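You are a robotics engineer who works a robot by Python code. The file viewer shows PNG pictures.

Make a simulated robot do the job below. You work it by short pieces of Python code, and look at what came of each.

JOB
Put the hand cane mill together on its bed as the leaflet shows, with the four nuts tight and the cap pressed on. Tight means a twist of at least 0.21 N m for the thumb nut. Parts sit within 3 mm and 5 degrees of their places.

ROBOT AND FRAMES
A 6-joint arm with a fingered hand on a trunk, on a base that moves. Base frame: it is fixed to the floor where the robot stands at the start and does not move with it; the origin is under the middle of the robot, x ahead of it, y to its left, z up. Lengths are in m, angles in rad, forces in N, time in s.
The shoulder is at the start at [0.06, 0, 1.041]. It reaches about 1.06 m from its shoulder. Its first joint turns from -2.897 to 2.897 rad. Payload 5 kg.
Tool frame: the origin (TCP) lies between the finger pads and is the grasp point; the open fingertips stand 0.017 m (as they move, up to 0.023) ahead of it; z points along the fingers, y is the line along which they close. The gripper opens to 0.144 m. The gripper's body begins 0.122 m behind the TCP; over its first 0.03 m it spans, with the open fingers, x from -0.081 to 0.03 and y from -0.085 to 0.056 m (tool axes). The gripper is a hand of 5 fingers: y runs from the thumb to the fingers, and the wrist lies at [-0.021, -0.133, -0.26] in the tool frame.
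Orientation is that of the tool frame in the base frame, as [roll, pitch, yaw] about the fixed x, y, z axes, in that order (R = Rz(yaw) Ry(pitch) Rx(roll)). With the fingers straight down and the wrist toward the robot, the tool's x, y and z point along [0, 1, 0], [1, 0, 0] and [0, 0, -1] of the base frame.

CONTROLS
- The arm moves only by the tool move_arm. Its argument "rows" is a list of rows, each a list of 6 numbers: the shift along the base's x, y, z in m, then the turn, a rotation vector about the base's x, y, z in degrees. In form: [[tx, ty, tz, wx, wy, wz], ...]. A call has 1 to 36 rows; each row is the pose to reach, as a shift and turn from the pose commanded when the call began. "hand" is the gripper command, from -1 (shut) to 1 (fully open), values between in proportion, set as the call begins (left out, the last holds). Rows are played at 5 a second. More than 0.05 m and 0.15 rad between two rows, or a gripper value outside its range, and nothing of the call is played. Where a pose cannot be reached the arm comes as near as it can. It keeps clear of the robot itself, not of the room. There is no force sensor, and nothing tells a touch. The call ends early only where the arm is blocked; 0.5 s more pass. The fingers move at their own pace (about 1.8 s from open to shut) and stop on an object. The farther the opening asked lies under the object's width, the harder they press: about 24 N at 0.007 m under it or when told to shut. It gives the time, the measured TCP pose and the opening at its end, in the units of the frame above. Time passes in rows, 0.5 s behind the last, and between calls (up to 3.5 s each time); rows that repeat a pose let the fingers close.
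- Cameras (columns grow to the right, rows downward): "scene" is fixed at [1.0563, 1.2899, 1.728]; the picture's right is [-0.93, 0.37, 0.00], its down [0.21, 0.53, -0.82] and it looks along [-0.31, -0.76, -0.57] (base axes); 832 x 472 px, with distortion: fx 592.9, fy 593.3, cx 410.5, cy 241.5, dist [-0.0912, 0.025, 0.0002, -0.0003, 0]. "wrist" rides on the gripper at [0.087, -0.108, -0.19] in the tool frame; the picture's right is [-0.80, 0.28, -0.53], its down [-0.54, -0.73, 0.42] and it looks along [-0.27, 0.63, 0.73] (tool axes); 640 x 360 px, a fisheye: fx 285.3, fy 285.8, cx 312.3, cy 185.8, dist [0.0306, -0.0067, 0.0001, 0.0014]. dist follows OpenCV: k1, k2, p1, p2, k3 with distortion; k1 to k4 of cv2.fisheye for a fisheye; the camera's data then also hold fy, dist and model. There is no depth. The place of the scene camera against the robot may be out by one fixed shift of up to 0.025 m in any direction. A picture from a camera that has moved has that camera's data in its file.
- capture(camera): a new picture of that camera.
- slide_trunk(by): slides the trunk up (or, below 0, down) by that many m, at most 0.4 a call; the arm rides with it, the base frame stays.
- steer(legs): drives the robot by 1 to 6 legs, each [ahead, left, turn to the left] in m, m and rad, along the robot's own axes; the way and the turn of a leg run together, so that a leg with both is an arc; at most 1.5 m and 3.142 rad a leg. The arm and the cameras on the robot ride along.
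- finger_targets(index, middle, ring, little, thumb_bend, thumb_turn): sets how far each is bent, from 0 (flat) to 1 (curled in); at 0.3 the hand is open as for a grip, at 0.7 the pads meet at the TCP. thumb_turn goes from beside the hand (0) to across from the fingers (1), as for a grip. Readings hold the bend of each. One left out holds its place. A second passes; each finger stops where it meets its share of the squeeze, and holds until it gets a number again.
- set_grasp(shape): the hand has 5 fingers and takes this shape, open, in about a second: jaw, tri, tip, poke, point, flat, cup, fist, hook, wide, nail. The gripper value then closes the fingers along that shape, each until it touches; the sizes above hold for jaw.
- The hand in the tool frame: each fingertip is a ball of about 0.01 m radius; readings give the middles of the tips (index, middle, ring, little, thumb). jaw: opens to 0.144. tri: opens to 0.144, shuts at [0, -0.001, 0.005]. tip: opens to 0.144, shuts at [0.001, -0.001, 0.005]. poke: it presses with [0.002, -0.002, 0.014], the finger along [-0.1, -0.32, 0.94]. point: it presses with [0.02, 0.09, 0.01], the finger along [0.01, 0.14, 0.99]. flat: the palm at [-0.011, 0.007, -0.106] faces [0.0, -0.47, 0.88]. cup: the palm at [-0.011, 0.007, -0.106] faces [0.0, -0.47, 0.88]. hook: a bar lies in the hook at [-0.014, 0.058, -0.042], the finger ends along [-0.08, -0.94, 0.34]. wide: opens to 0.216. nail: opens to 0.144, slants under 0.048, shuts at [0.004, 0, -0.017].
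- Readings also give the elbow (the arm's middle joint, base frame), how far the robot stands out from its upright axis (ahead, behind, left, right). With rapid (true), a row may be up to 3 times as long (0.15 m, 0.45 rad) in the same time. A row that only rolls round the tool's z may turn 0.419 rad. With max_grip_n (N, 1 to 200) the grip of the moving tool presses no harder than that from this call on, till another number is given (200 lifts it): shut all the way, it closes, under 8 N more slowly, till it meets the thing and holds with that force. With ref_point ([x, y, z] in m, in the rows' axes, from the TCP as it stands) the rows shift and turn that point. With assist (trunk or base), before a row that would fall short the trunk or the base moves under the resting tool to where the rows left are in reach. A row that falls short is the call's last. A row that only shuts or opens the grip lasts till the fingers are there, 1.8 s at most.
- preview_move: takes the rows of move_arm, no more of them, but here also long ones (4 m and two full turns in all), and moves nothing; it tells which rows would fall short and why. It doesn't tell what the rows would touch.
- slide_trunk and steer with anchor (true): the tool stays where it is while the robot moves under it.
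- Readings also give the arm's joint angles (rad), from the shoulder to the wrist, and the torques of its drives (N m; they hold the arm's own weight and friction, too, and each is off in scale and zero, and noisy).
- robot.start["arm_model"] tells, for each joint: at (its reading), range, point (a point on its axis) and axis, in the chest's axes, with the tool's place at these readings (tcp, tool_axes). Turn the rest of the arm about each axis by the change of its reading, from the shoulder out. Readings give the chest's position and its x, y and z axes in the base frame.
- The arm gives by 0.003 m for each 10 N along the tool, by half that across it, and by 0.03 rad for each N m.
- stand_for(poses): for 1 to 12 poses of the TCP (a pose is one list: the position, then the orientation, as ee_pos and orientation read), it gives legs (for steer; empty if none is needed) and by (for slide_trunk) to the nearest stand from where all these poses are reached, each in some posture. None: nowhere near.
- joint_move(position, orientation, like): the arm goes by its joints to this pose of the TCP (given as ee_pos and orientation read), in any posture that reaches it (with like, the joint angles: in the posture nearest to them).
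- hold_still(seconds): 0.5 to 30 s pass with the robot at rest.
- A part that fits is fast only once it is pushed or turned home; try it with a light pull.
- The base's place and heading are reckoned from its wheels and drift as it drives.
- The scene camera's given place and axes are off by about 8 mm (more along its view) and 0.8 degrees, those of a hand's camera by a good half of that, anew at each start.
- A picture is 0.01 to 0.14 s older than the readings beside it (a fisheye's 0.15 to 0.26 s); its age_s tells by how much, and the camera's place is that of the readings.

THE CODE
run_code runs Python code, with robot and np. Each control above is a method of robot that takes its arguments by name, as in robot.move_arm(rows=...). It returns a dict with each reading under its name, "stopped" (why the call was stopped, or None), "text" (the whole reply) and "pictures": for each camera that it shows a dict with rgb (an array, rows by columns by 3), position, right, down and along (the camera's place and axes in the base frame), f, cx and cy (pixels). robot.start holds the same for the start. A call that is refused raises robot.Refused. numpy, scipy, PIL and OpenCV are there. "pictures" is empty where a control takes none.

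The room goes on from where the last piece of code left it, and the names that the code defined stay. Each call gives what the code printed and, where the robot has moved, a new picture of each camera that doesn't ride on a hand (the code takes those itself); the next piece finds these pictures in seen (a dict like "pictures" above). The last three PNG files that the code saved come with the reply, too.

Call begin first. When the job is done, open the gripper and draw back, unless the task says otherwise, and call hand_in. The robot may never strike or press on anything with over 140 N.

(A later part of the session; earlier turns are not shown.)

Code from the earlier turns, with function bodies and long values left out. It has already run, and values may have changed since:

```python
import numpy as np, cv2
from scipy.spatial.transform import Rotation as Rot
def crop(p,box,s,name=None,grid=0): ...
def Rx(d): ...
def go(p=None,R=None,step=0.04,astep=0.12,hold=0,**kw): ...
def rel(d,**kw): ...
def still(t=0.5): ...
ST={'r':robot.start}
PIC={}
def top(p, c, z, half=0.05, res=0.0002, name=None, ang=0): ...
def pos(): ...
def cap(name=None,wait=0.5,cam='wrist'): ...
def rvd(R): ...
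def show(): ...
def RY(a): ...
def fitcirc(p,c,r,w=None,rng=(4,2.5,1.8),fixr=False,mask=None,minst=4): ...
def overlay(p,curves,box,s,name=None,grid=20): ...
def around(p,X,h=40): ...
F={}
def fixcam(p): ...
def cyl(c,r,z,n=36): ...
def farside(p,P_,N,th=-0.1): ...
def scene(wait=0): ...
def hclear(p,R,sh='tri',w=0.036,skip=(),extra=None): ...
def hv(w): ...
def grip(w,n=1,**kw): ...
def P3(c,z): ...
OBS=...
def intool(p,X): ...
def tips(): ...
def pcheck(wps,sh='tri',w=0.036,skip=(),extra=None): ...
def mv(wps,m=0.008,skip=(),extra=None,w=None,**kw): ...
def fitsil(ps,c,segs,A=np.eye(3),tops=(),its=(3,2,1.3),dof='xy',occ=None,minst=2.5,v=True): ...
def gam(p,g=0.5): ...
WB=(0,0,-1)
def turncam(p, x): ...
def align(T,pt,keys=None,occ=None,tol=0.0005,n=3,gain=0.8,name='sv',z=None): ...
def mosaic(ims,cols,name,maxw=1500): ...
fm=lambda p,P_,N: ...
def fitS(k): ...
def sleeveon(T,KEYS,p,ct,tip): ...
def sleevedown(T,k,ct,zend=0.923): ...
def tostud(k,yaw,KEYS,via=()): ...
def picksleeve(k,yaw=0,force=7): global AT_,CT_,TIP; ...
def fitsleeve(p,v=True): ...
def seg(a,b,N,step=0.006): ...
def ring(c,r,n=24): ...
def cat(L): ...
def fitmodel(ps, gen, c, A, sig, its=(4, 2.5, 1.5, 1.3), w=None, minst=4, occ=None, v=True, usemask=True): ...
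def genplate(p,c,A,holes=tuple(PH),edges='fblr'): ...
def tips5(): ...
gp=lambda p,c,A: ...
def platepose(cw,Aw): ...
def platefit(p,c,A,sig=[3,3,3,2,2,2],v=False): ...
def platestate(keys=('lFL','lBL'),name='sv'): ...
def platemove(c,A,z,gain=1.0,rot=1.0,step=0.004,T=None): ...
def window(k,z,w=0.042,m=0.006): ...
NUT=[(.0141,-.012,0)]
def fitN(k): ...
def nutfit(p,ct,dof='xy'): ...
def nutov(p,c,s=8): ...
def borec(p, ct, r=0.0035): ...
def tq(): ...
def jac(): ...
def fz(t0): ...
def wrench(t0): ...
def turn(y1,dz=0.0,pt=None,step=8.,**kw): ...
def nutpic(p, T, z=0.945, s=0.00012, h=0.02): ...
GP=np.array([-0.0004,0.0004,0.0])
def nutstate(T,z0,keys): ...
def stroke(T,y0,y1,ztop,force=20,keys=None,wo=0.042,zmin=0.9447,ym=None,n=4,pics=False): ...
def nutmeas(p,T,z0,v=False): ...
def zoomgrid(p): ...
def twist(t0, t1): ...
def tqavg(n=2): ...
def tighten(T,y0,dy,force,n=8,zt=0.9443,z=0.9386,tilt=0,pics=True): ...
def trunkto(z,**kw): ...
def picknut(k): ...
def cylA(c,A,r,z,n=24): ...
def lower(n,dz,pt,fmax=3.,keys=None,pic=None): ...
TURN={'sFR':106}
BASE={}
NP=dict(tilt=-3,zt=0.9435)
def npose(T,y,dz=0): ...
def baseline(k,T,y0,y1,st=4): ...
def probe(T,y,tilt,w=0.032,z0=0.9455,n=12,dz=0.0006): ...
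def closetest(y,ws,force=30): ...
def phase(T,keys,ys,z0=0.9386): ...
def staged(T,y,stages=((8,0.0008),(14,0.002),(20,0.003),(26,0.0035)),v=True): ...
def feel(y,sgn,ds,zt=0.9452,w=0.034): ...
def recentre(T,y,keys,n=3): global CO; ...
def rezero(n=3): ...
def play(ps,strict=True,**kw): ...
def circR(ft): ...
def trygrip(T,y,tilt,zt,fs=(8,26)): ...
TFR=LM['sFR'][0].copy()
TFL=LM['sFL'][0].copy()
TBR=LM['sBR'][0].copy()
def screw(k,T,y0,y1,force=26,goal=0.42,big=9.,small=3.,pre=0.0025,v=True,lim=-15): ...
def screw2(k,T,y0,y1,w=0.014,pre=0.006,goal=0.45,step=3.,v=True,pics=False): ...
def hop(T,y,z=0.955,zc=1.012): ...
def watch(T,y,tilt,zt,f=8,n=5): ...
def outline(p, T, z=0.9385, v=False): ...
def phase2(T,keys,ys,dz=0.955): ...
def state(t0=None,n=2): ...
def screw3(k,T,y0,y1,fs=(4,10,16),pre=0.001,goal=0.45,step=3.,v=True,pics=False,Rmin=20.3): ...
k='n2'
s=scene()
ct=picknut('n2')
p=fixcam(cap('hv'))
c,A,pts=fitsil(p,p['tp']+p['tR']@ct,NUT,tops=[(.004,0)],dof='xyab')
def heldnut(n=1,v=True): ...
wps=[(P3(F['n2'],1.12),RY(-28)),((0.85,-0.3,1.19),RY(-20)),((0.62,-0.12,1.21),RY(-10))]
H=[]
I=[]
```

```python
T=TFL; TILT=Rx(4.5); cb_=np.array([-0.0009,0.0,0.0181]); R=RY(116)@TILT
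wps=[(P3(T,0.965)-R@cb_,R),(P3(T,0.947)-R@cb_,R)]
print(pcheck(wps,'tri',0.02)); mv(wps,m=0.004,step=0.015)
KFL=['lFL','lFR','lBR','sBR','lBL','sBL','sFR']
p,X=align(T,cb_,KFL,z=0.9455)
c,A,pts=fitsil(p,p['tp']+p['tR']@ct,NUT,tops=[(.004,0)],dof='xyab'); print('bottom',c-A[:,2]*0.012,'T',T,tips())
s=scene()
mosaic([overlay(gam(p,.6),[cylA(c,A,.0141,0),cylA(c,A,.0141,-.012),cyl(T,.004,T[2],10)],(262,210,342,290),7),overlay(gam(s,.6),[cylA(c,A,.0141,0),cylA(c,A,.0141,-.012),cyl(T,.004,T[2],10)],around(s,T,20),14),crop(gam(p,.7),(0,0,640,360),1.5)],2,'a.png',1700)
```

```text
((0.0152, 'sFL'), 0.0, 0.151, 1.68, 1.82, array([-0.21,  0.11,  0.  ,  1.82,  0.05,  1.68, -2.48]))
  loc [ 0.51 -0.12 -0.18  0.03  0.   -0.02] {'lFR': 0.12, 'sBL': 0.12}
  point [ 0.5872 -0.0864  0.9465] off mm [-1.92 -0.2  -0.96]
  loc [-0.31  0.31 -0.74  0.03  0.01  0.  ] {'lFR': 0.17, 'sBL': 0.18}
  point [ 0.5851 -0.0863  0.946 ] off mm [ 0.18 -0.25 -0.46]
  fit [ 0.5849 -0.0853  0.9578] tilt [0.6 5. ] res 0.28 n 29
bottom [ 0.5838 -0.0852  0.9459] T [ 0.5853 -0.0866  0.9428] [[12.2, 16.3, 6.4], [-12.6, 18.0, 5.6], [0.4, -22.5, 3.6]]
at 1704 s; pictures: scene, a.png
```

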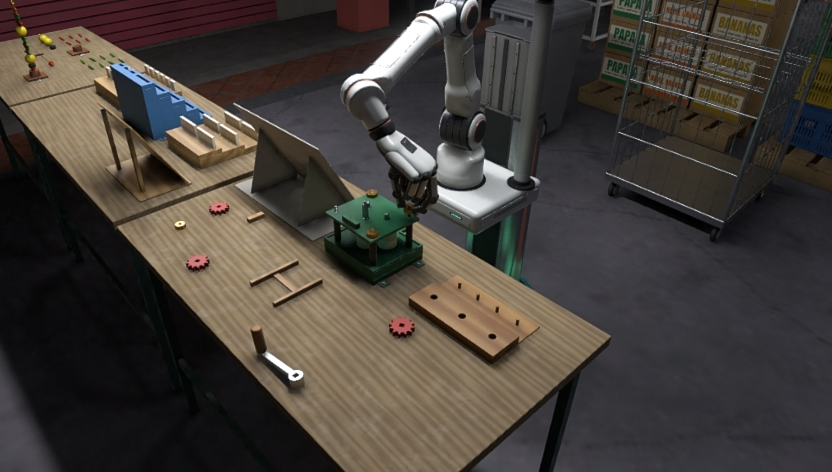

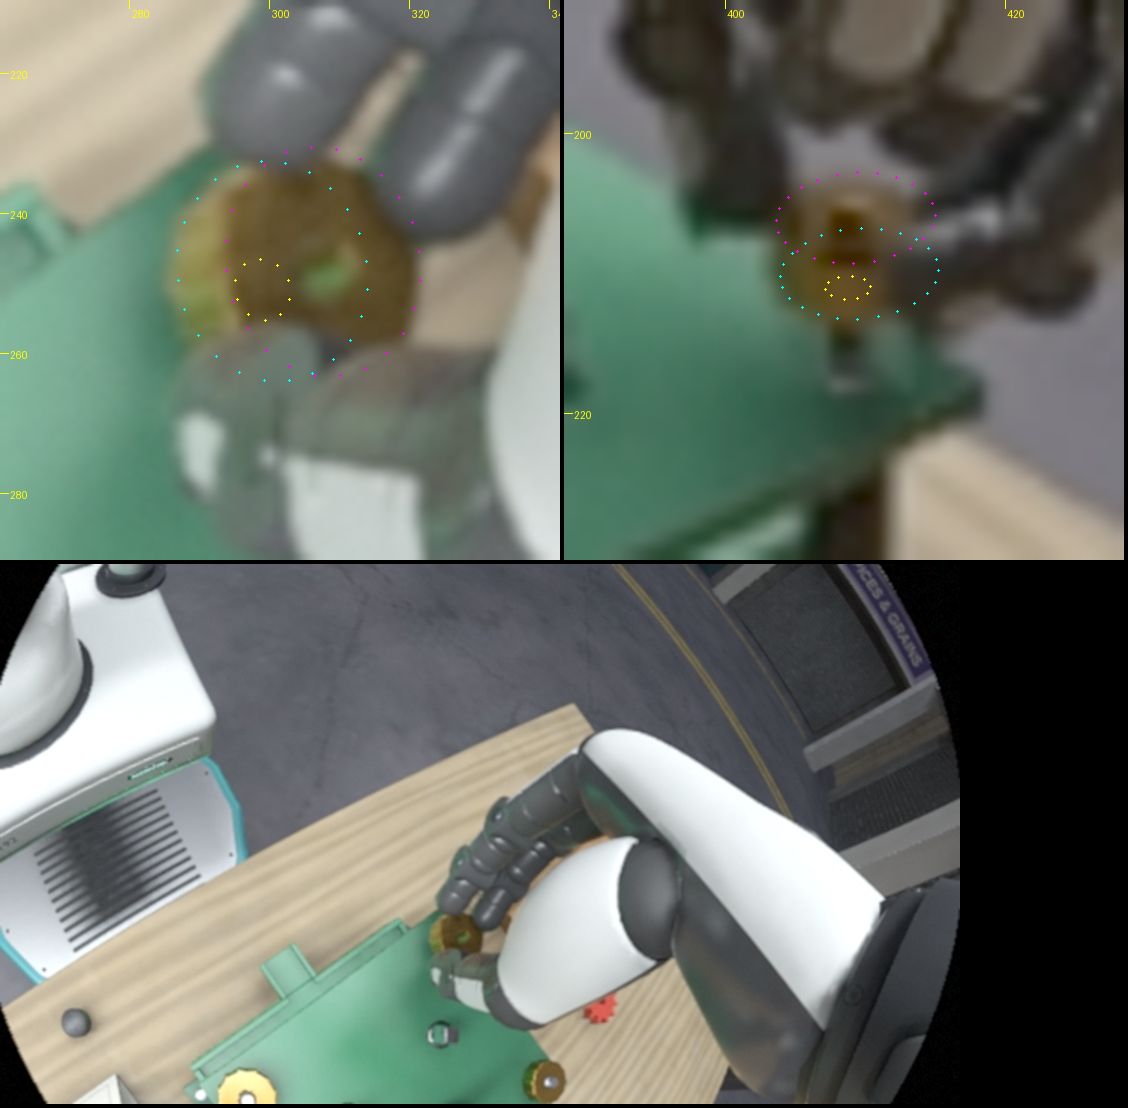

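```python
f,ims=lower(9,0.0017,cb_,fmax=2.0,pic=lambda:crop(gam(fixcam(cap('sv',wait=0)),.6),(272,210,342,280),5))
mosaic(ims,5,'a.png',1750)
```

```text
pt [ 0.583  -0.0873  0.9438] f -0.0 [[12.2, 16.3, 6.4], [-12.6, 18.0, 5.6], [0.4, -22.5, 3.6]]
  pt [ 0.5842 -0.0872  0.943 ] f 1.4 [[12.2, 16.3, 6.4], [-12.6, 18.0, 5.6], [0.4, -22.5, 3.6]]
  pt [ 0.5836 -0.0871  0.9404] f 0.2 [[12.2, 16.3, 6.4], [-12.6, 18.0, 5.6], [0.4, -22.5, 3.6]]
  pt [ 0.5835 -0.0865  0.9387] f 0.3 [[12.2, 16.3, 6.4], [-12.6, 18.0, 5.6], [0.4, -22.5, 3.6]]
  pt [ 0.5844 -0.0863  0.9377] f 0.2 [[12.2, 16.3, 6.4], [-12.6, 18.0, 5.6], [0.4, -22.5, 3.6]]
  pt [ 0.5837 -0.0863  0.9356] f 0.5 [[12.2, 16.3, 6.4], [-12.6, 18.0, 5.6], [0.4, -22.5, 3.6]]
  pt [ 0.5852 -0.0859  0.9335] f 0.3 [[12.2, 16.3, 6.4], [-12.6, 18.0, 5.6], [0.4, -22.5, 3.6]]
  pt [ 0.5852 -0.0873  0.9325] f -0.2 [[12.2, 16.3, 6.4], [-12.6, 18.0, 5.6], [0.4, -22.5, 3.6]]
  pt [ 0.5852 -0.0872  0.9321] f 3.6 [[12.2, 16.3, 6.4], [-12.6, 18.0, 5.6], [0.4, -22.5, 3.6]]
   again 3.1
at 1710 s; pictures: scene, a.png
```

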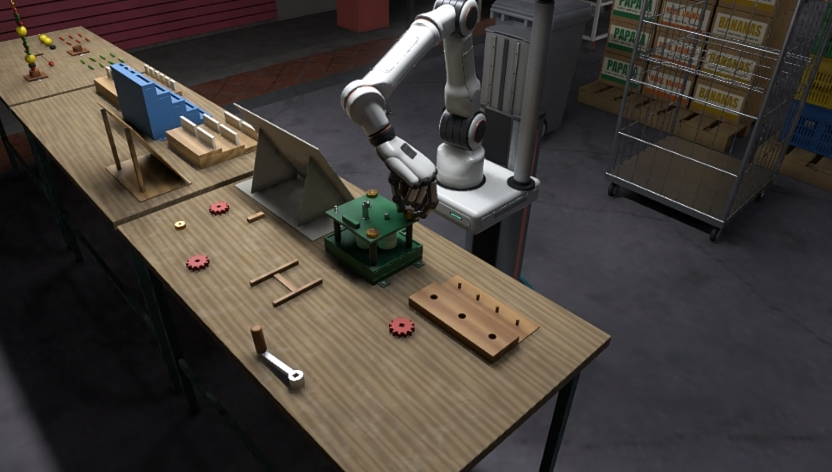

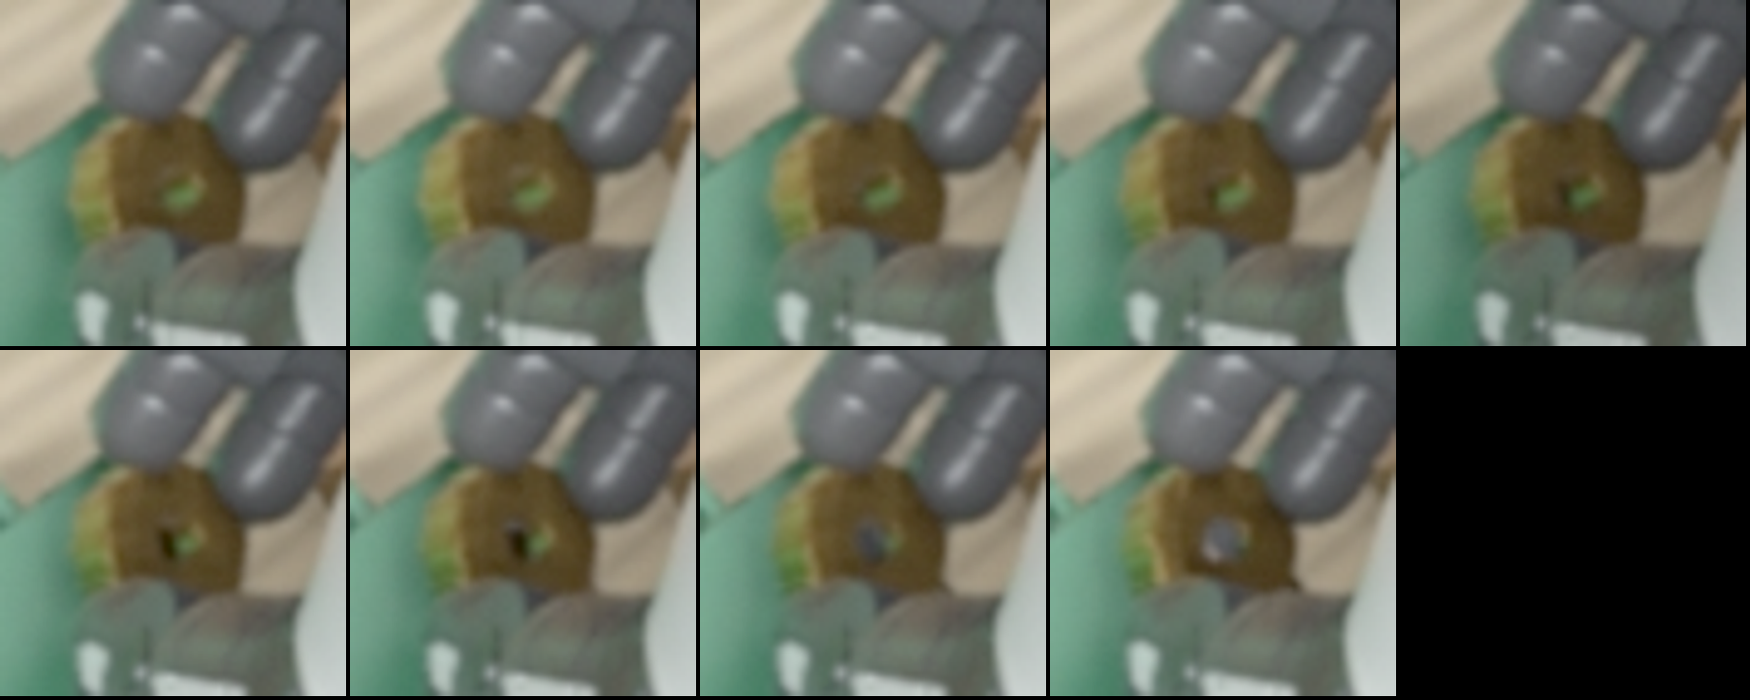

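```python
OBS['nFL']=('c',T.copy(),0.0145,0.92,0.945)
print(window('sFL',0.9447))
for y in (90,65,40,15):
    turn(y,-0.0001,pt=cb_,step=6); print(y,'t6 %.2f'%tq()[6],tips())
grip(0.042,3); rel([0,0,0.005]); rezero(); go(P3(T,0.954),RY(20)); turn(60,pt=GP,step=7)
p,z,ph,am=nutstate(T,0.944,KFL); print(z,ph,am); ims=[top(gam(p,.6),T,z,0.021,0.00012)]
TURN['sFL']=101; zt=0.9438; ph0=ph
for i in range(6):
    p,z,ph,L,_=stroke(T,118,14,zt,force=13,keys=KFL,n=2,ym=60,zmin=0.9454); zt-=0.00042; TURN['sFL']+=104
    d=(ph-ph0+104+15)%30-15; ph0=ph; print('   slip mod 30: %.1f'%d)
    ims.append(top(gam(p,.6),T,zt,0.021,0.00012))
    if np.abs(L).max()>0.3: break
mosaic(ims,5,'a.png',1750); print(zt,TURN); show()
```

```text
[(-200, -80, 'RLs'), (5, 125, 'RLs'), (160, 200, '')]
90 t6 0.13 [[12.2, 15.6, 5.1], [-12.6, 18.0, 5.6], [-1.5, -23.0, 4.1]]
65 t6 0.03 [[11.7, 16.0, 6.6], [-12.6, 18.0, 5.6], [-1.5, -23.0, 4.1]]
40 t6 0.07 [[12.7, 16.7, 6.3], [-12.6, 18.0, 5.6], [0.6, -22.4, 4.3]]
15 t6 0.02 [[12.7, 16.7, 6.3], [-11.8, 20.5, 6.3], [0.6, -22.2, 3.7]]
rezero [-0.5 -0.6 -0. ] [-0.2   0.37 -0.  ]
  no landmarks
0.9444935381349323 13.08015270295036 0.21255427823377812
top 0.9441 phase 1.0 (0.23) | t6 open 0.09 0.15 held [0.16 0.27 0.42] [[12.1, 17.9, 4.6], [-12.8, 16.4, 5.0], [-1.0, -24.3, 4.2]]
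   slip mod 30: 1.9
  no landmarks
top 0.9435 phase 16.3 (0.30) | t6 open 0.14 0.14 held [0.1  0.23 0.34] [[11.2, 18.5, 5.7], [-12.1, 17.0, 6.7], [0.2, -23.1, 3.8]]
   slip mod 30: -0.7
  no landmarks
top 0.9437 phase 7.8 (0.28) | t6 open 0.15 0.15 held [0.06 0.11 0.37] [[13.7, 17.4, 5.4], [-13.1, 17.4, 4.7], [-0.6, -22.9, 4.1]]
   slip mod 30: 5.4
  no landmarks
   (stud top not fitted)
top 0.9411 phase 3.3 (0.22) | t6 open 0.14 0.13 held [0.17 0.31 0.5 ] [[11.8, 19.3, 4.9], [-13.1, 16.4, 4.4], [-0.7, -22.6, 3.8]]
   slip mod 30: 9.5
0.9421200000000001 {'sFR': 1648.0, 'sBL': 39.0, 'sFL': 517}
t 1775.8 pos [ 0.5852 -0.0853  0.9506] err mm [ 0.4  1.4 -0.3] rot err [ 0.14 -0.28 -0.03] yaw 60.0 w 0.0439 q [-0.17 -0.2   0.    2.21  0.44  0.95 -1.54]
at 1776 s; pictures: scene, a.png
```

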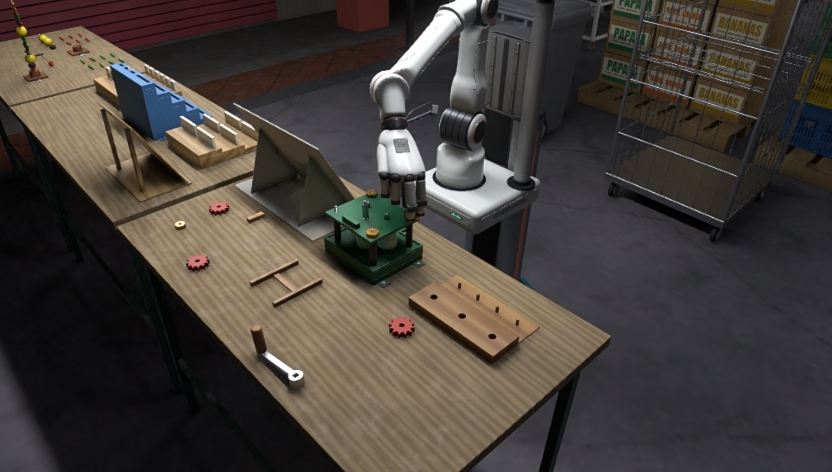

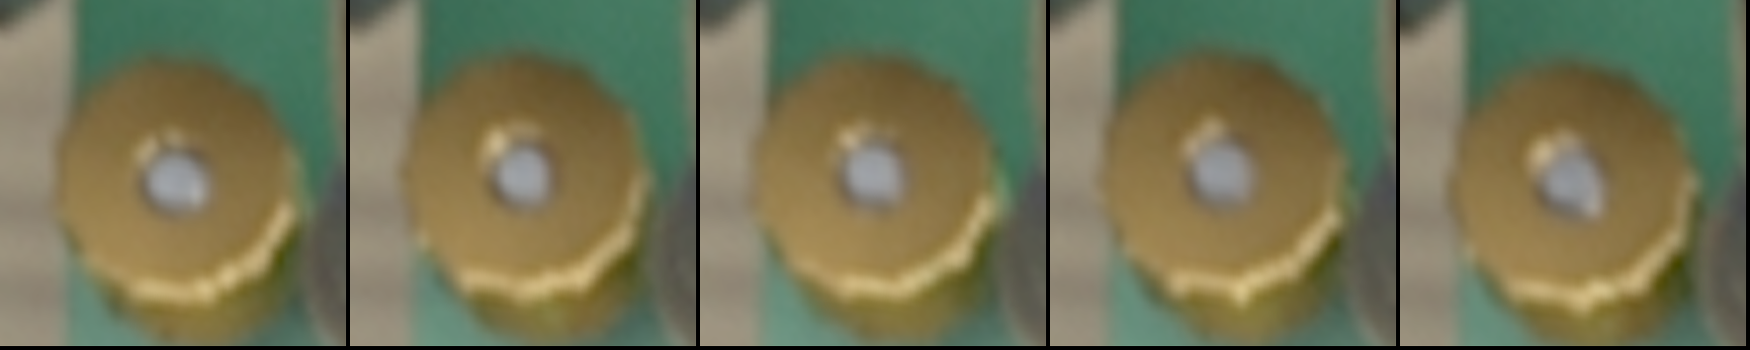

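```python
rezero(); NP.update(tilt=0,zt=0.9468); turn(120,pt=GP,step=7)
baseline('sFL',T,118,14); show()
def run(k,T,y0,y1,f=13,step=13.,v=True,lim=0.2):
    turn(y0+3,pt=GP,step=7); go(*npose(T,y0+3,0.003),step=0.006); go(*npose(T,y0,0.001)); go(*npose(T,y0)); grip(0,1,max_grip_n=5); grip(0,1,max_grip_n=f)
    out=[]; n=int(round((y0-y1)/step))
    for y in np.linspace(y0,y1,n+1):
        if y!=y0: go(*npose(T,y,-0.0004*(y0-y)/100),astep=0.12)
        wr=twist(BASE[k](y),tq())[0]; out.append((y,-wr[5],*wr[:3],ST['r']['width']*1e3,pos()[2]*1e3))
        if v>1: print('  ',np.round(out[-1],2),((pos()-ST['p'])*1e3).round(1),tips())
        if len(out)>2 and (out[-1][1]+out[-2][1])/2>lim or ST['r']['width']<0.0155: break
    grip(0.042,3); rel([0,0,0.005]); out=np.array(out); TURN[k]=TURN.get(k,0)+y0-y
    if v: print('to %.0f twist'%y,out[:,1].round(2),'F',out[-3:,2:5].mean(0).round(1),'w %.1f z %.1f'%tuple(out[-1,5:]))
    return y<=y1+0.1,out
ok,out=run('sFL',T,118,14,v=2,lim=0.3)
turn(60,pt=GP,step=7); p,z,ph,am=nutstate(T,0.942,KFL+['sFL']); print(z,ph,am)
top(gam(p,.6),T,z,0.021,0.00012,'a.png');
```

```text
rezero [ 1.3  0.8 -0.1] [ 0.16 -0.32 -0.04]
baseline rms [0.221 0.207 0.072 0.245 0.061 0.064 0.03 ]
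t 1798.9 pos [ 0.5841 -0.0858  0.9494] err mm [-0.7  0.5 -0.4] rot err [ 0.24 -0.03 -0.15] yaw 13.8 w 0.0439 q [-0.45 -0.35  0.    2.34 -0.4   0.62  0.22] 
   [118.    -0.03   0.02   0.19   0.1   20.9  947.1 ] [-0.9  0.2  0.3] [[13.4, 17.4, 6.1], [-12.1, 19.9, 5.2], [-0.4, -22.9, 4.6]]
   [105.    -0.01   1.83   0.04   0.44  19.9  947.  ] [-0.8  0.9  0.3] [[12.0, 16.9, 5.8], [-12.1, 19.9, 5.2], [-0.4, -22.9, 4.6]]
   [ 92.    -0.01   1.4   -1.53   0.41  19.   947.1 ] [-0.6  1.1  0.4] [[12.1, 17.0, 6.0], [-12.1, 19.9, 5.2], [-0.4, -21.8, 4.7]]
   [ 79.    -0.03   2.06  -3.22   1.03  18.9  947.1 ] [-0.6  1.1  0.5] [[12.1, 17.0, 6.0], [-12.1, 19.9, 5.2], [-0.4, -21.8, 4.7]]
   [ 66.     0.05   0.63  -4.06  -0.43  19.6  946.8 ] [-0.6  0.9  0.2] [[12.1, 17.0, 6.0], [-12.1, 19.9, 5.2], [-0.4, -21.8, 4.7]]
   [ 53.    -0.03   0.88  -3.38   0.88  19.6  947.3 ] [-0.9  0.9  0.8] [[12.1, 17.0, 6.0], [-12.1, 19.9, 5.2], [0.7, -21.5, 4.1]]
   [ 40.     0.09   0.45  -3.    -0.8   19.6  947.2 ] [-1.   1.1  0.7] [[12.1, 17.0, 6.0], [-12.1, 19.9, 5.2], [0.7, -21.5, 4.1]]
   [ 27.     0.13   0.37  -5.12  -1.06  19.6  947.2 ] [-0.7  0.9  0.8] [[12.1, 17.0, 6.0], [-12.1, 19.9, 5.2], [0.7, -21.5, 4.1]]
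   [ 14.     0.12   2.05  -3.86  -0.93  19.5  946.1 ] [-0.7 -0.2 -0.3] [[12.1, 17.0, 6.0], [-12.1, 19.9, 5.2], [-0.5, -22.3, 3.9]]
to 14 twist [-0.03 -0.01 -0.01 -0.03  0.05 -0.03  0.09  0.13  0.12] F [ 1.  -4.  -0.9] w 19.5 z 946.1
0.9394868629124768 20.29561833673384 0.21366491820770425
at 1819 s; pictures: scene, a.png
```

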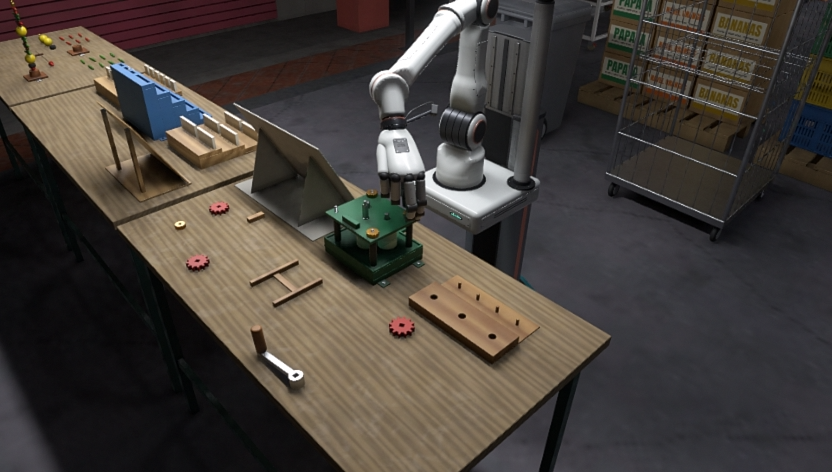

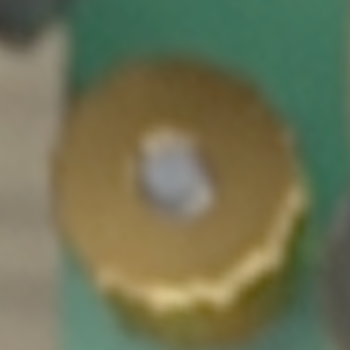

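```python
CO=np.array([-0.0003,0.0012,0]); ims=[]
for i in range(9):
    NP['zt']=max(0.9456,NP['zt']-0.0004)
    ok,out=run('sFL',T,118,14,lim=0.2)
    Fm=out[2:,2:4].mean(0); CO[:2]+=np.clip(-Fm*0.00012,-0.0004,0.0004)
    if i%3==2 or not ok:
        turn(60,pt=GP,step=7); p,z,ph,am=nutstate(T,0.940,KFL+['sFL']); print('   top %.4f'%z,'CO',CO*1e3,TURN['sFL']); ims.append(top(gam(p,.6),T,z,0.021,0.00012))
    if not ok: break
mosaic(ims,5,'a.png',1750); show()
```

```text
to 14 twist [-0.06  0.03  0.05  0.07 -0.   -0.02  0.06  0.07  0.11] F [-2.2  0.1  0.2] w 17.9 z 945.3
to 14 twist [ 0.06  0.05 -0.07  0.02  0.   -0.05  0.02  0.08  0.09] F [-2.4  0.2  0.1] w 20.0 z 943.0
to 118 twist [0.03] F [ 1.5  2.5 -2.3] w 12.2 z 944.6
code162:5: RuntimeWarning: Mean of empty slice.
  Fm=out[2:,2:4].mean(0); CO[:2]+=np.clip(-Fm*0.00012,-0.0004,0.0004)
numpy/_core/_methods.py:136: RuntimeWarning: invalid value encountered in divide
  ret = um.true_divide(
   top 0.9391 CO [nan nan  0.] 829.0
t 1863.0 pos [ 0.5847 -0.0871  0.9497] err mm [-0.1 -1.7 -0.9] rot err [ 0.01  0.32 -0.14] yaw 59.9 w 0.0428 q [-0.17 -0.2   0.    2.21  0.44  0.95 -1.53]
at 1863 s; pictures: scene, a.png
```

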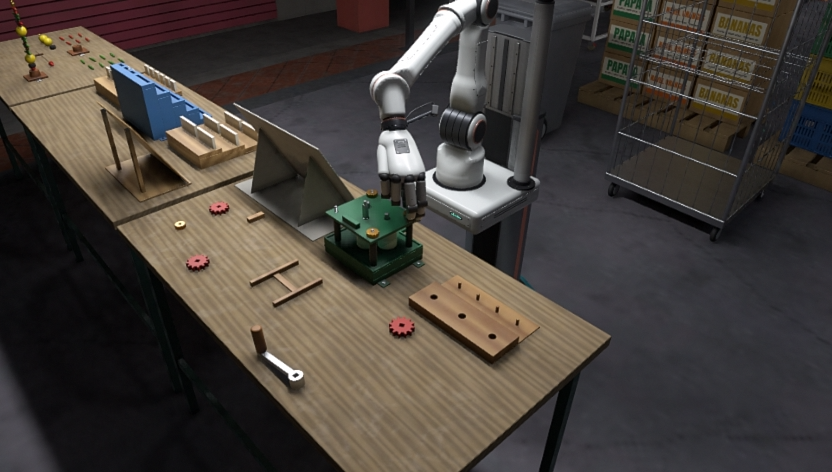

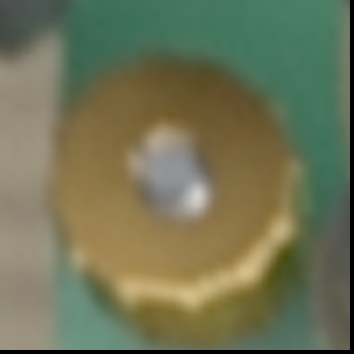

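```python
CO=np.zeros(3); rezero(5); NP['zt']=0.9462; ims=[]
def runs(k,T,y0,y1,n,keys,ym,zmin=0.9458,f=13,lim=0.2):
    global CO
    ims=[]
    for i in range(n):
        NP['zt']=max(zmin,NP['zt']-0.0003)
        ok,out=run(k,T,y0,y1,lim=lim,f=f)
        if len(out)>3: CO[:2]+=np.clip(-out[2:,2:4].mean(0)*0.00012,-0.0004,0.0004)
        ez=out[:,6].mean()*1e-3-NP['zt']+0.0002
        if ez<-0.0003: CO[2]+=min(-ez,0.001)
        if i%3==2 or not ok or i==n-1:
            turn(ym,pt=GP,step=7); p,z,ph,am=nutstate(T,0.940,keys); print('   top %.4f'%z,'CO',CO*1e3,TURN[k]); ims.append(top(gam(p,.6),T,z,0.021,0.00012))
        if not ok: break
    mosaic(ims,5,'a.png',1750); show()
runs('sFL',T,118,14,8,KFL+['sFL'],60)
```

```text
rezero [-0.5 -1.3 -1.6] [-0.02  0.31 -0.07]
to 14 twist [-0.04  0.03  0.03 -0.06 -0.   -0.11  0.01  0.04  0.09] F [-0.1 -1.  -1.6] w 20.5 z 945.2
to 14 twist [ 0.02 -0.02 -0.   -0.02 -0.03 -0.04  0.1   0.08  0.1 ] F [-2.  -0.3 -2.8] w 17.9 z 947.5
to 14 twist [ 0.    0.05  0.05 -0.01 -0.03  0.05  0.12  0.01  0.07] F [ 0.6  3.2 -2.3] w 20.2 z 945.9
   top 0.9396 CO [ 0.0921 -0.1262  0.5889] 1141.0
to 14 twist [ 0.   -0.03 -0.08 -0.01  0.04 -0.03  0.12  0.11  0.12] F [-1.9  1.6  1.1] w 21.3 z 946.9
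to 14 twist [ 0.01 -0.    0.06 -0.04 -0.05  0.02  0.06 -0.01  0.12] F [-0.6  3.1 -1.4] w 21.5 z 945.5
to 105 twist [-0.03  0.03] F [-1.4  1.1 -1.5] w 14.9 z 943.6
   top 0.9391 CO [ 0.4688 -0.4645  1.5889] 1362.0
t 1967.9 pos [ 0.5851 -0.0856  0.9493] err mm [-0.1  1.6 -2. ] rot err [ 0.36 -0.01  0.2 ] yaw 60.2 w 0.0424 q [-0.17 -0.2   0.    2.21  0.45  0.95 -1.55]
at 1968 s; pictures: scene, a.png
```

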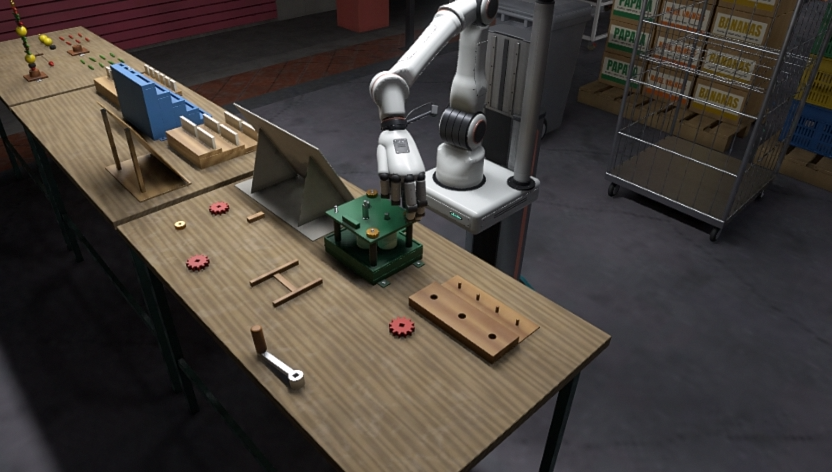

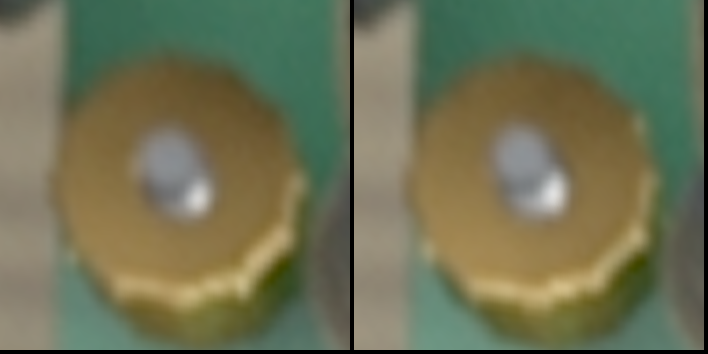

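```python
CO=np.zeros(3)
def settle(T,y,n=3):
    # arrive at the grip pose, correcting my tracked aim by the readings on the way
    E=[]; W=[]
    for yy,dz in ((y+6,0.004),(y+3,0.003),(y+1,0.002)):
        go(*npose(T,yy,dz),step=0.006,astep=0.13); p=fixcam(cap(wait=0)); E.append(p['tp']-ST['p']); W.append(rvd(p['tR']@ST['R'].T))
    e=np.mean(E,0); w=np.mean(W,0); ST['p']=ST['p']+e; ST['R']=Rot.from_rotvec(np.radians(w)*0.7).as_matrix()@ST['R']
    go(*npose(T,y+0.5,0.001)); go(*npose(T,y))
    for i in range(2):
        ez=fixcam(cap(wait=0))['tp'][2]-ST['p'][2]
        if abs(ez)<0.0007: break
        ST['p']=ST['p']+[0,0,ez*0.7]; go(*npose(T,y))
def run(k,T,y0,y1,f=13,step=13.,v=True,lim=0.2):
    turn(y0+6,pt=GP,step=7); settle(T,y0); grip(0,1,max_grip_n=5); grip(0,1,max_grip_n=f)
    out=[]; n=int(round((y0-y1)/step))
    for y in np.linspace(y0,y1,n+1):
        if y!=y0: go(*npose(T,y,-0.0003*(y0-y)/100),astep=0.12)
        wr=twist(BASE[k](y),tq())[0]; out.append((y,-wr[5],*wr[:3],ST['r']['width']*1e3,pos()[2]*1e3))
        if v>1: print('  ',np.round(out[-1],2),((pos()-ST['p'])*1e3).round(1),tips())
        if len(out)>2 and (out[-1][1]+out[-2][1])/2>lim or ST['r']['width']<0.0155: break
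    grip(0.042,3); rel([0,0,0.005]); out=np.array(out); TURN[k]=TURN.get(k,0)+y0-y
    if v: print('to %.0f twist'%y,out[:,1].round(2),'F',out[-3:,2:5].mean(0).round(1),'w %.1f z %.1f'%tuple(out[-1,5:]))
    return y<=y1+0.1,out
def runs(k,T,y0,y1,n,keys,ym,zmin=0.9458,f=13,lim=0.2,step=13.):
    ims=[]
    for i in range(n):
        NP['zt']=max(zmin,NP['zt']-0.0004*(y0-y1)/100)
        ok,out=run(k,T,y0,y1,lim=lim,f=f,step=step)
        if len(out)>3: CO[:2]+=np.clip(-out[2:,2:4].mean(0)*0.0001,-0.0003,0.0003)
        if i%3==2 or not ok or i==n-1:
            turn(ym,pt=GP,step=7); p,z,ph,am=nutstate(T,0.940,keys); print('   top %.4f'%z,'CO',CO*1e3,TURN[k]); ims.append(top(gam(p,.6),T,z,0.021,0.00012))
        if not ok: break
    mosaic(ims,5,'a.png',1750); show()
NP['zt']=0.9457
runs('sFL',T,116,14,5,KFL+['sFL'],60,zmin=0.9457,f=15)
```

```text
to 14 twist [ 0.04  0.01 -0.02 -0.07  0.05 -0.03  0.03  0.07  0.09] F [-0.1 -2.  -4.2] w 18.9 z 948.4
to 14 twist [-0.02  0.03  0.02  0.05  0.05  0.12  0.2  -0.04  0.01] F [-0.4  0.3 -5.6] w 19.2 z 947.8
to 14 twist [ 0.01  0.01  0.11  0.14  0.11  0.1   0.13 -0.05  0.12] F [ 0.1 -1.9 -7. ] w 19.2 z 949.8
   top 0.9382 CO [-0.0433  0.5928  0.    ] 1668.0
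to 14 twist [-0.02  0.1   0.03  0.07  0.16  0.13  0.08  0.12  0.1 ] F [-0.2 -1.7 -6.9] w 17.0 z 949.3
to 90 twist [-0.01  0.21  0.21] F [-0.3  1.4 -2.3] w 17.3 z 946.3
   top 0.9386 CO [-0.1444  0.7976  0.    ] 1795.5
t 2055.9 pos [ 0.5843 -0.0852  0.9505] err mm [-0.2  0.7 -0.1] rot err [-0.24 -0.12 -0.03] yaw 60.0 w 0.0419 q [-0.18 -0.2   0.    2.21  0.44  0.95 -1.53]
at 2056 s; pictures: scene, a.png
```

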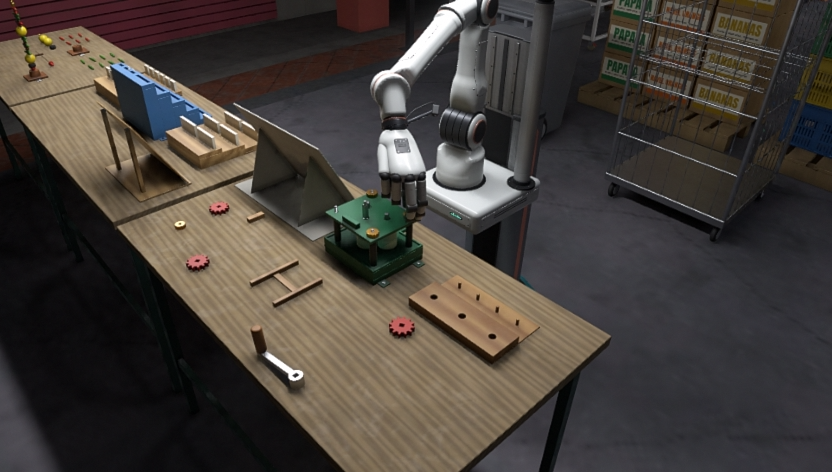

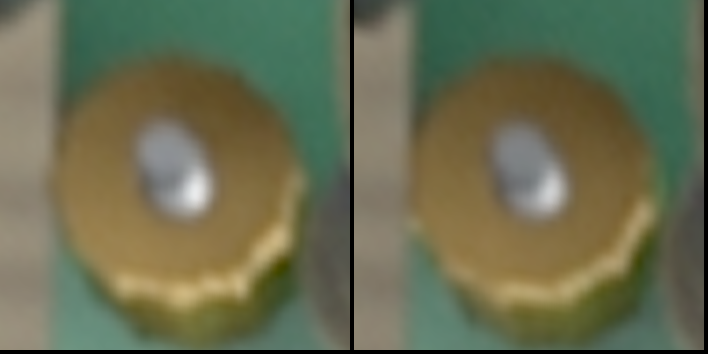

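```python
def screw3(k,T,y0,y1,fs=(4,10,15,19),pre=0.003,goal=0.42,step=3.,v=True):
    turn(y0+6,pt=GP,step=7); settle(T,y0)
    for i,f in enumerate(fs):
        grip(0,1,max_grip_n=f)
        if i: go(*npose(T,y0,-pre*i/(len(fs)-1)),step=0.001)
    y=y0; out=[]; why='end'
    while True:
        wr=np.mean([twist(BASE[k](y),t)[0] for t in (tq(),(still(0.5),tq())[1])],0); ft=tips(); out.append((-wr[5],wr[2],pos()[2]*1e3,ST['r']['width']*1e3)); o=np.array(out)
        if v>1: print('  %.0f'%y,o[-1].round(2),'F',wr[:2].round(1),'thumb',ft[2])
        if ST['r']['width']<0.0155 or abs(ft[2][0])>8.5: why='grip lost'; break
        if len(o)>2 and o[-2:,0].mean()-max(0,o[0,0])>=goal: why='goal'; break
        if y<=y1+0.1: break
        y=max(y1,y-step); go(*npose(T,y,-pre),astep=0.08)
    play([npose(T,y,-pre*0.4),npose(T,y,0),npose(T,y,0.002)],hand=hv(0.042)); grip(0.042,2); rel([0,0,0.003])
    print(why,'turned %.0f'%(y0-y),'twist',o[:,0].round(2),'| Fz %.1f..%.1f z %.1f..%.1f w %.1f..%.1f'%tuple(o[[0,-1],1:].T.ravel())); TURN[k]=TURN.get(k,0)+y0-y
    return why,o
def phase(T,keys,ys,z0=0.9386):
    Z=0; I=[]; out=[]
    for y in ys:
        go(P3(T,0.951),RY(y),astep=0.12); p=fixcam(cap('sv'))
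        c,r,res,fr=fitcirc(p,T,.003,WB,rng=(2.5,1.8,1.3),fixr=True,minst=2,mask=lambda P_,N,uv:farside(p,P_,N,-0.3))
        if res<0.35 and np.linalg.norm(c-T)<0.0025: p=turncam(p,np.r_[(T-c)*1e3,0,0,0])
        z,ph,am,n=nutmeas(p,T,z0); Z+=am*np.exp(1j*np.radians(ph*12)); out.append((round(float(z),4),round(float(ph),1),round(float(am),2)))
        I.append(top(gam(p,.6),T,z0,0.019,0.00013))
    ph=np.degrees(np.angle(Z))/12%30; print('   phase %.1f'%ph,out); return ph,I
NP.update(tilt=0,zt=0.9455)
ph,I=phase(T,KFL,(52,60,68))
baseline('sFL',T,72,42,3)
for i in range(3):
    why,o=screw3('sFL',T,72,48)
    ph,I2=phase(T,KFL,(52,60,68)); I+=I2
    if why=='goal': break
mosaic(I,6,'a.png',1800)
```

```text
phase 15.5 [(0.9385, 16.4, 0.28), (0.9387, 14.2, 0.25), (0.9383, 15.6, 0.26)]
baseline rms [0.298 0.325 0.06  0.294 0.075 0.033 0.028]
end turned 24 twist [0.   0.07 0.13 0.21 0.18 0.26 0.22 0.26 0.33] | Fz -5.6..-7.7 z 945.3..945.1 w 19.6..17.8
   phase 3.3 [(0.9384, 2.7, 0.18), (0.9385, 3.5, 0.25), (0.9383, 3.7, 0.25)]
end turned 24 twist [0.05 0.07 0.13 0.14 0.11 0.13 0.13 0.15 0.13] | Fz -7.5..-7.1 z 947.5..946.8 w 17.7..17.9
   phase 2.2 [(0.9387, 1.7, 0.15), (0.9383, 2.5, 0.23), (0.9382, 2.3, 0.24)]
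end turned 24 twist [0.05 0.06 0.09 0.14 0.25 0.23 0.25 0.3  0.29] | Fz -5.2..-8.1 z 945.9..946.9 w 19.3..18.2
   phase 2.5 [(0.9386, 0.5, 0.26), (0.9387, 4.2, 0.24), (0.9383, 2.7, 0.2)]
at 2138 s; pictures: scene, a.png
```

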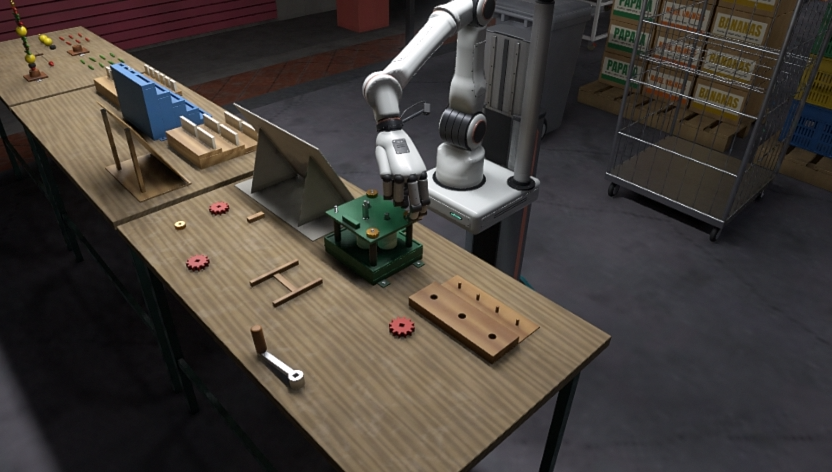

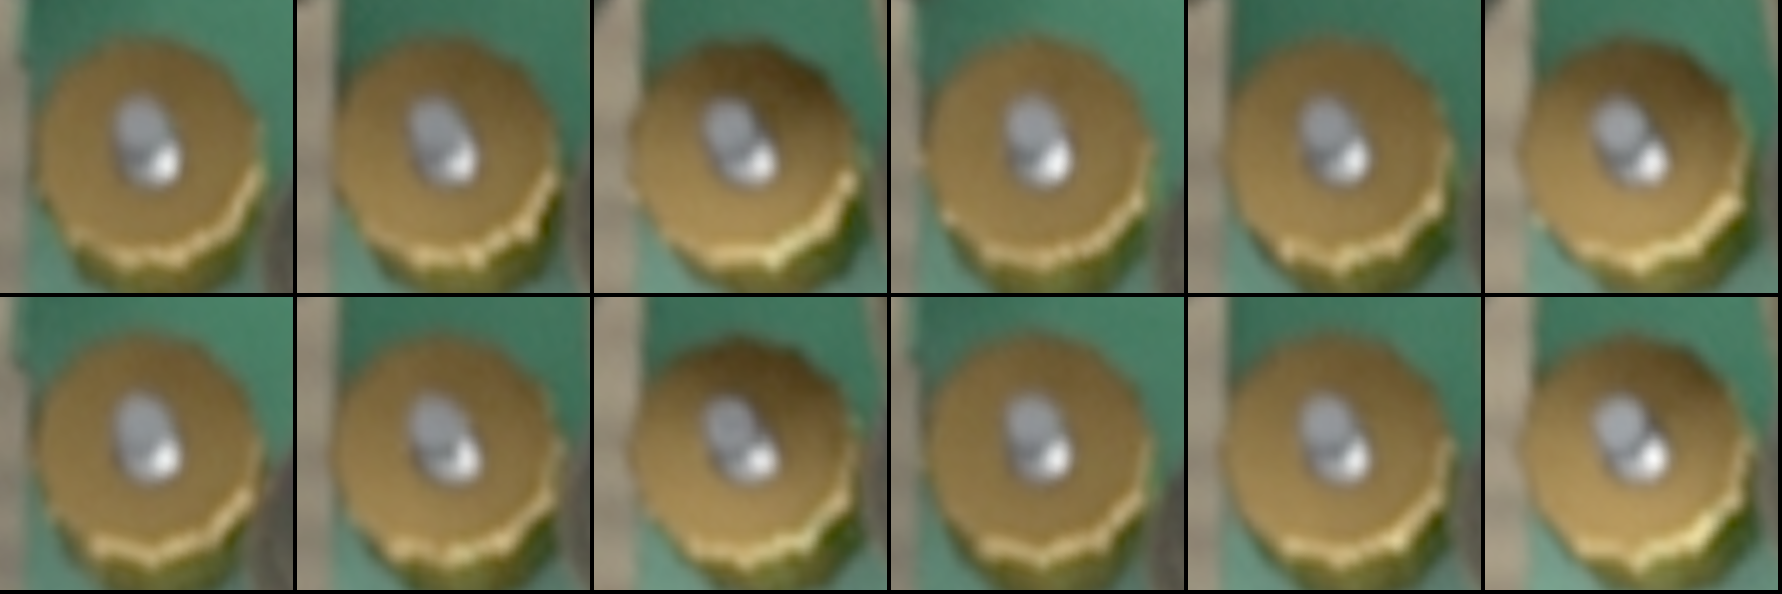

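```python
NP.update(tilt=0,zt=0.9452); I=[]
for i in range(2):
    why,o=screw3('sFL',T,72,45,fs=(4,10,15,20,24),pre=0.005,goal=0.4)
    ph,I2=phase(T,KFL,(52,60,68)); I+=I2
    if why=='goal': break
mosaic(I,6,'a.png',1800)
```

```text
grip lost turned 27 twist [-0.02 -0.01  0.11  0.08  0.18  0.19  0.28  0.16 -0.16 -0.01] | Fz -7.4..-20.0 z 944.5..949.8 w 19.4..15.4
   phase 1.1 [(0.9384, 3.1, 0.19), (0.9384, 1.1, 0.24), (0.9384, 29.8, 0.25)]
end turned 27 twist [-0.04  0.04  0.07  0.12  0.17  0.24  0.25  0.28  0.27  0.35] | Fz -9.2..-9.3 z 945.3..945.1 w 17.2..17.0
   phase 28.9 [(0.9384, 29.8, 0.2), (0.9386, 29.3, 0.2), (0.9382, 27.8, 0.26)]
at 2190 s; pictures: scene, a.png
```

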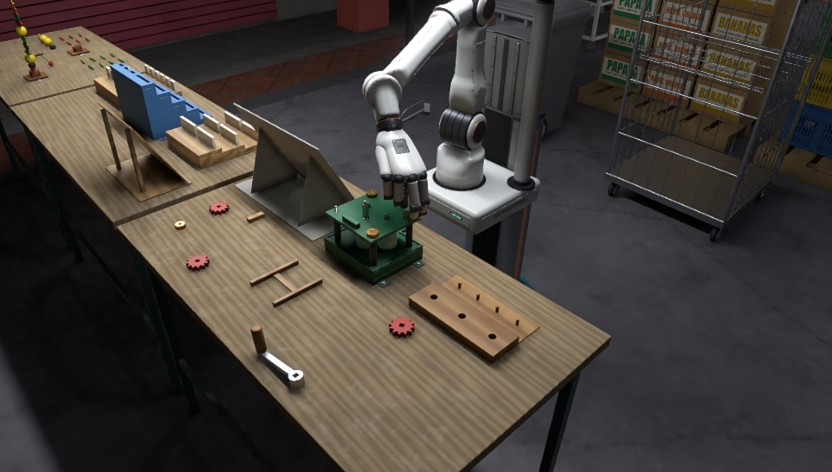

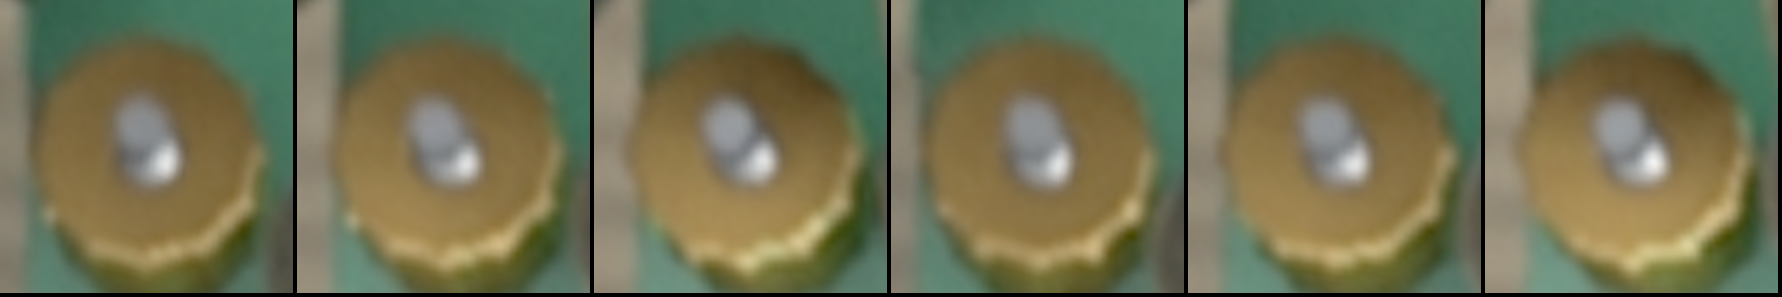

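```python
OBS['nFL']=('c',TFL.copy(),0.0145,0.92,0.9386); CO=np.zeros(3)
for z in (0.951,0.946):
    for w in (0.036,0.042):
        print(z,w,window('sBR',z,w,0.004))
for y in (40,25,0,-15,-30,-45,-60,-90,-120,-135,-160,-200): print(y,hclear(P3(TBR,0.946),RY(y),'tri',0.038,('top','bed','table','sBR','SBR')),end='; ')
mv([(P3(TFL,1.0),RY(60)),((0.61,-0.15,1.01),RY(-10))],m=0.002,skip=('nFL','sFL'),step=0.025)
trunkto(1.18); grip(0.044,1)
k='n1'
wps=[((0.85,-0.33,1.17),RY(-25)),(P3(F[k],1.10),RY(-33)),(P3(F[k],0.87),RY(-33))]
print(pcheck(wps,'tri',0.044))
mv(wps,step=0.03); show()
p=fixcam(cap('hv')); c=fitN(k)(p); print(c,F[k]); F[k]=c
print(pcheck([(P3(c,0.8175),RY(-33))],'tri',0.044,skip=('table','n1')))
s=scene()
mosaic([overlay(gam(p,.6),[cyl(c,.0141,c[2],24),cyl(c,.0141,c[2]-.012,24),cyl(c,.004,c[2],10)],around(p,c,40),6), crop(gam(p,.7),(0,0,640,360),1.5),crop(gam(s,.7),(130,20,430,270),3)],2,'a.png')
```

```text
0.951 0.036 [(-200, -60, 'leaf'), (-20, 40, 'rib'), (120, 200, '')]
0.951 0.042 [(-200, -120, 'rib'), (-85, -60, 'leaf'), (-20, 35, 'rib'), (120, 120, 'RCs'), (140, 200, '')]
0.946 0.036 [(-200, -120, 'rib'), (-85, -60, 'leaf'), (-15, 30, 'rib'), (120, 120, 'RCs'), (140, 200, '')]
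0.946 0.042 [(-200, -125, 'rib'), (-80, -60, 'leaf'), (-15, 30, 'rib'), (120, 120, 'RCs'), (145, 200, '')]
40 (0.0009, 'rib'); 25 (0.0073, 'rib'); 0 (0.0097, 'leaf'); -15 (0.0056, 'leaf'); -30 (-0.0015, 'leaf'); -45 (-0.0073, 'leaf'); -60 (0.006, 'leaf'); -90 (0.0024, 'rib'); -120 (0.0041, 'rib'); -135 (0.0092, 'rib'); -160 (0.022, 'rib'); -200 (0.0122, 'RCs'); rezero [-0.2  0.9  1.1] [-0.03 -0.01 -0.  ]
chest [ 0.1246 -0.2728  1.1781] pos [ 0.6106 -0.1496  1.1965]
((0.0455, 'n1'), 0.0, 0.064, 0.52, 2.18, array([ 0.42,  1.15,  0.  ,  0.91, -0.34,  0.52,  0.17]))
t 2206.3 pos [ 0.9624 -0.6274  0.8678] err mm [-0.7 -0.3 -2.2] rot err [ 0.14 -0.41 -0.08] yaw -33.1 w 0.0438 q [ 0.43  1.14  0.    0.92 -0.33  0.51  0.17] 
[ 0.9625 -0.6294  0.8113] [ 0.9632 -0.6271  0.8113]
((0.058, 'gA'), 0.0, 0.025, 0.46, 0.92, array([ 0.43,  1.23,  0.  ,  0.88, -0.35,  0.46,  0.21]))
at 2207 s; pictures: scene, a.png
```

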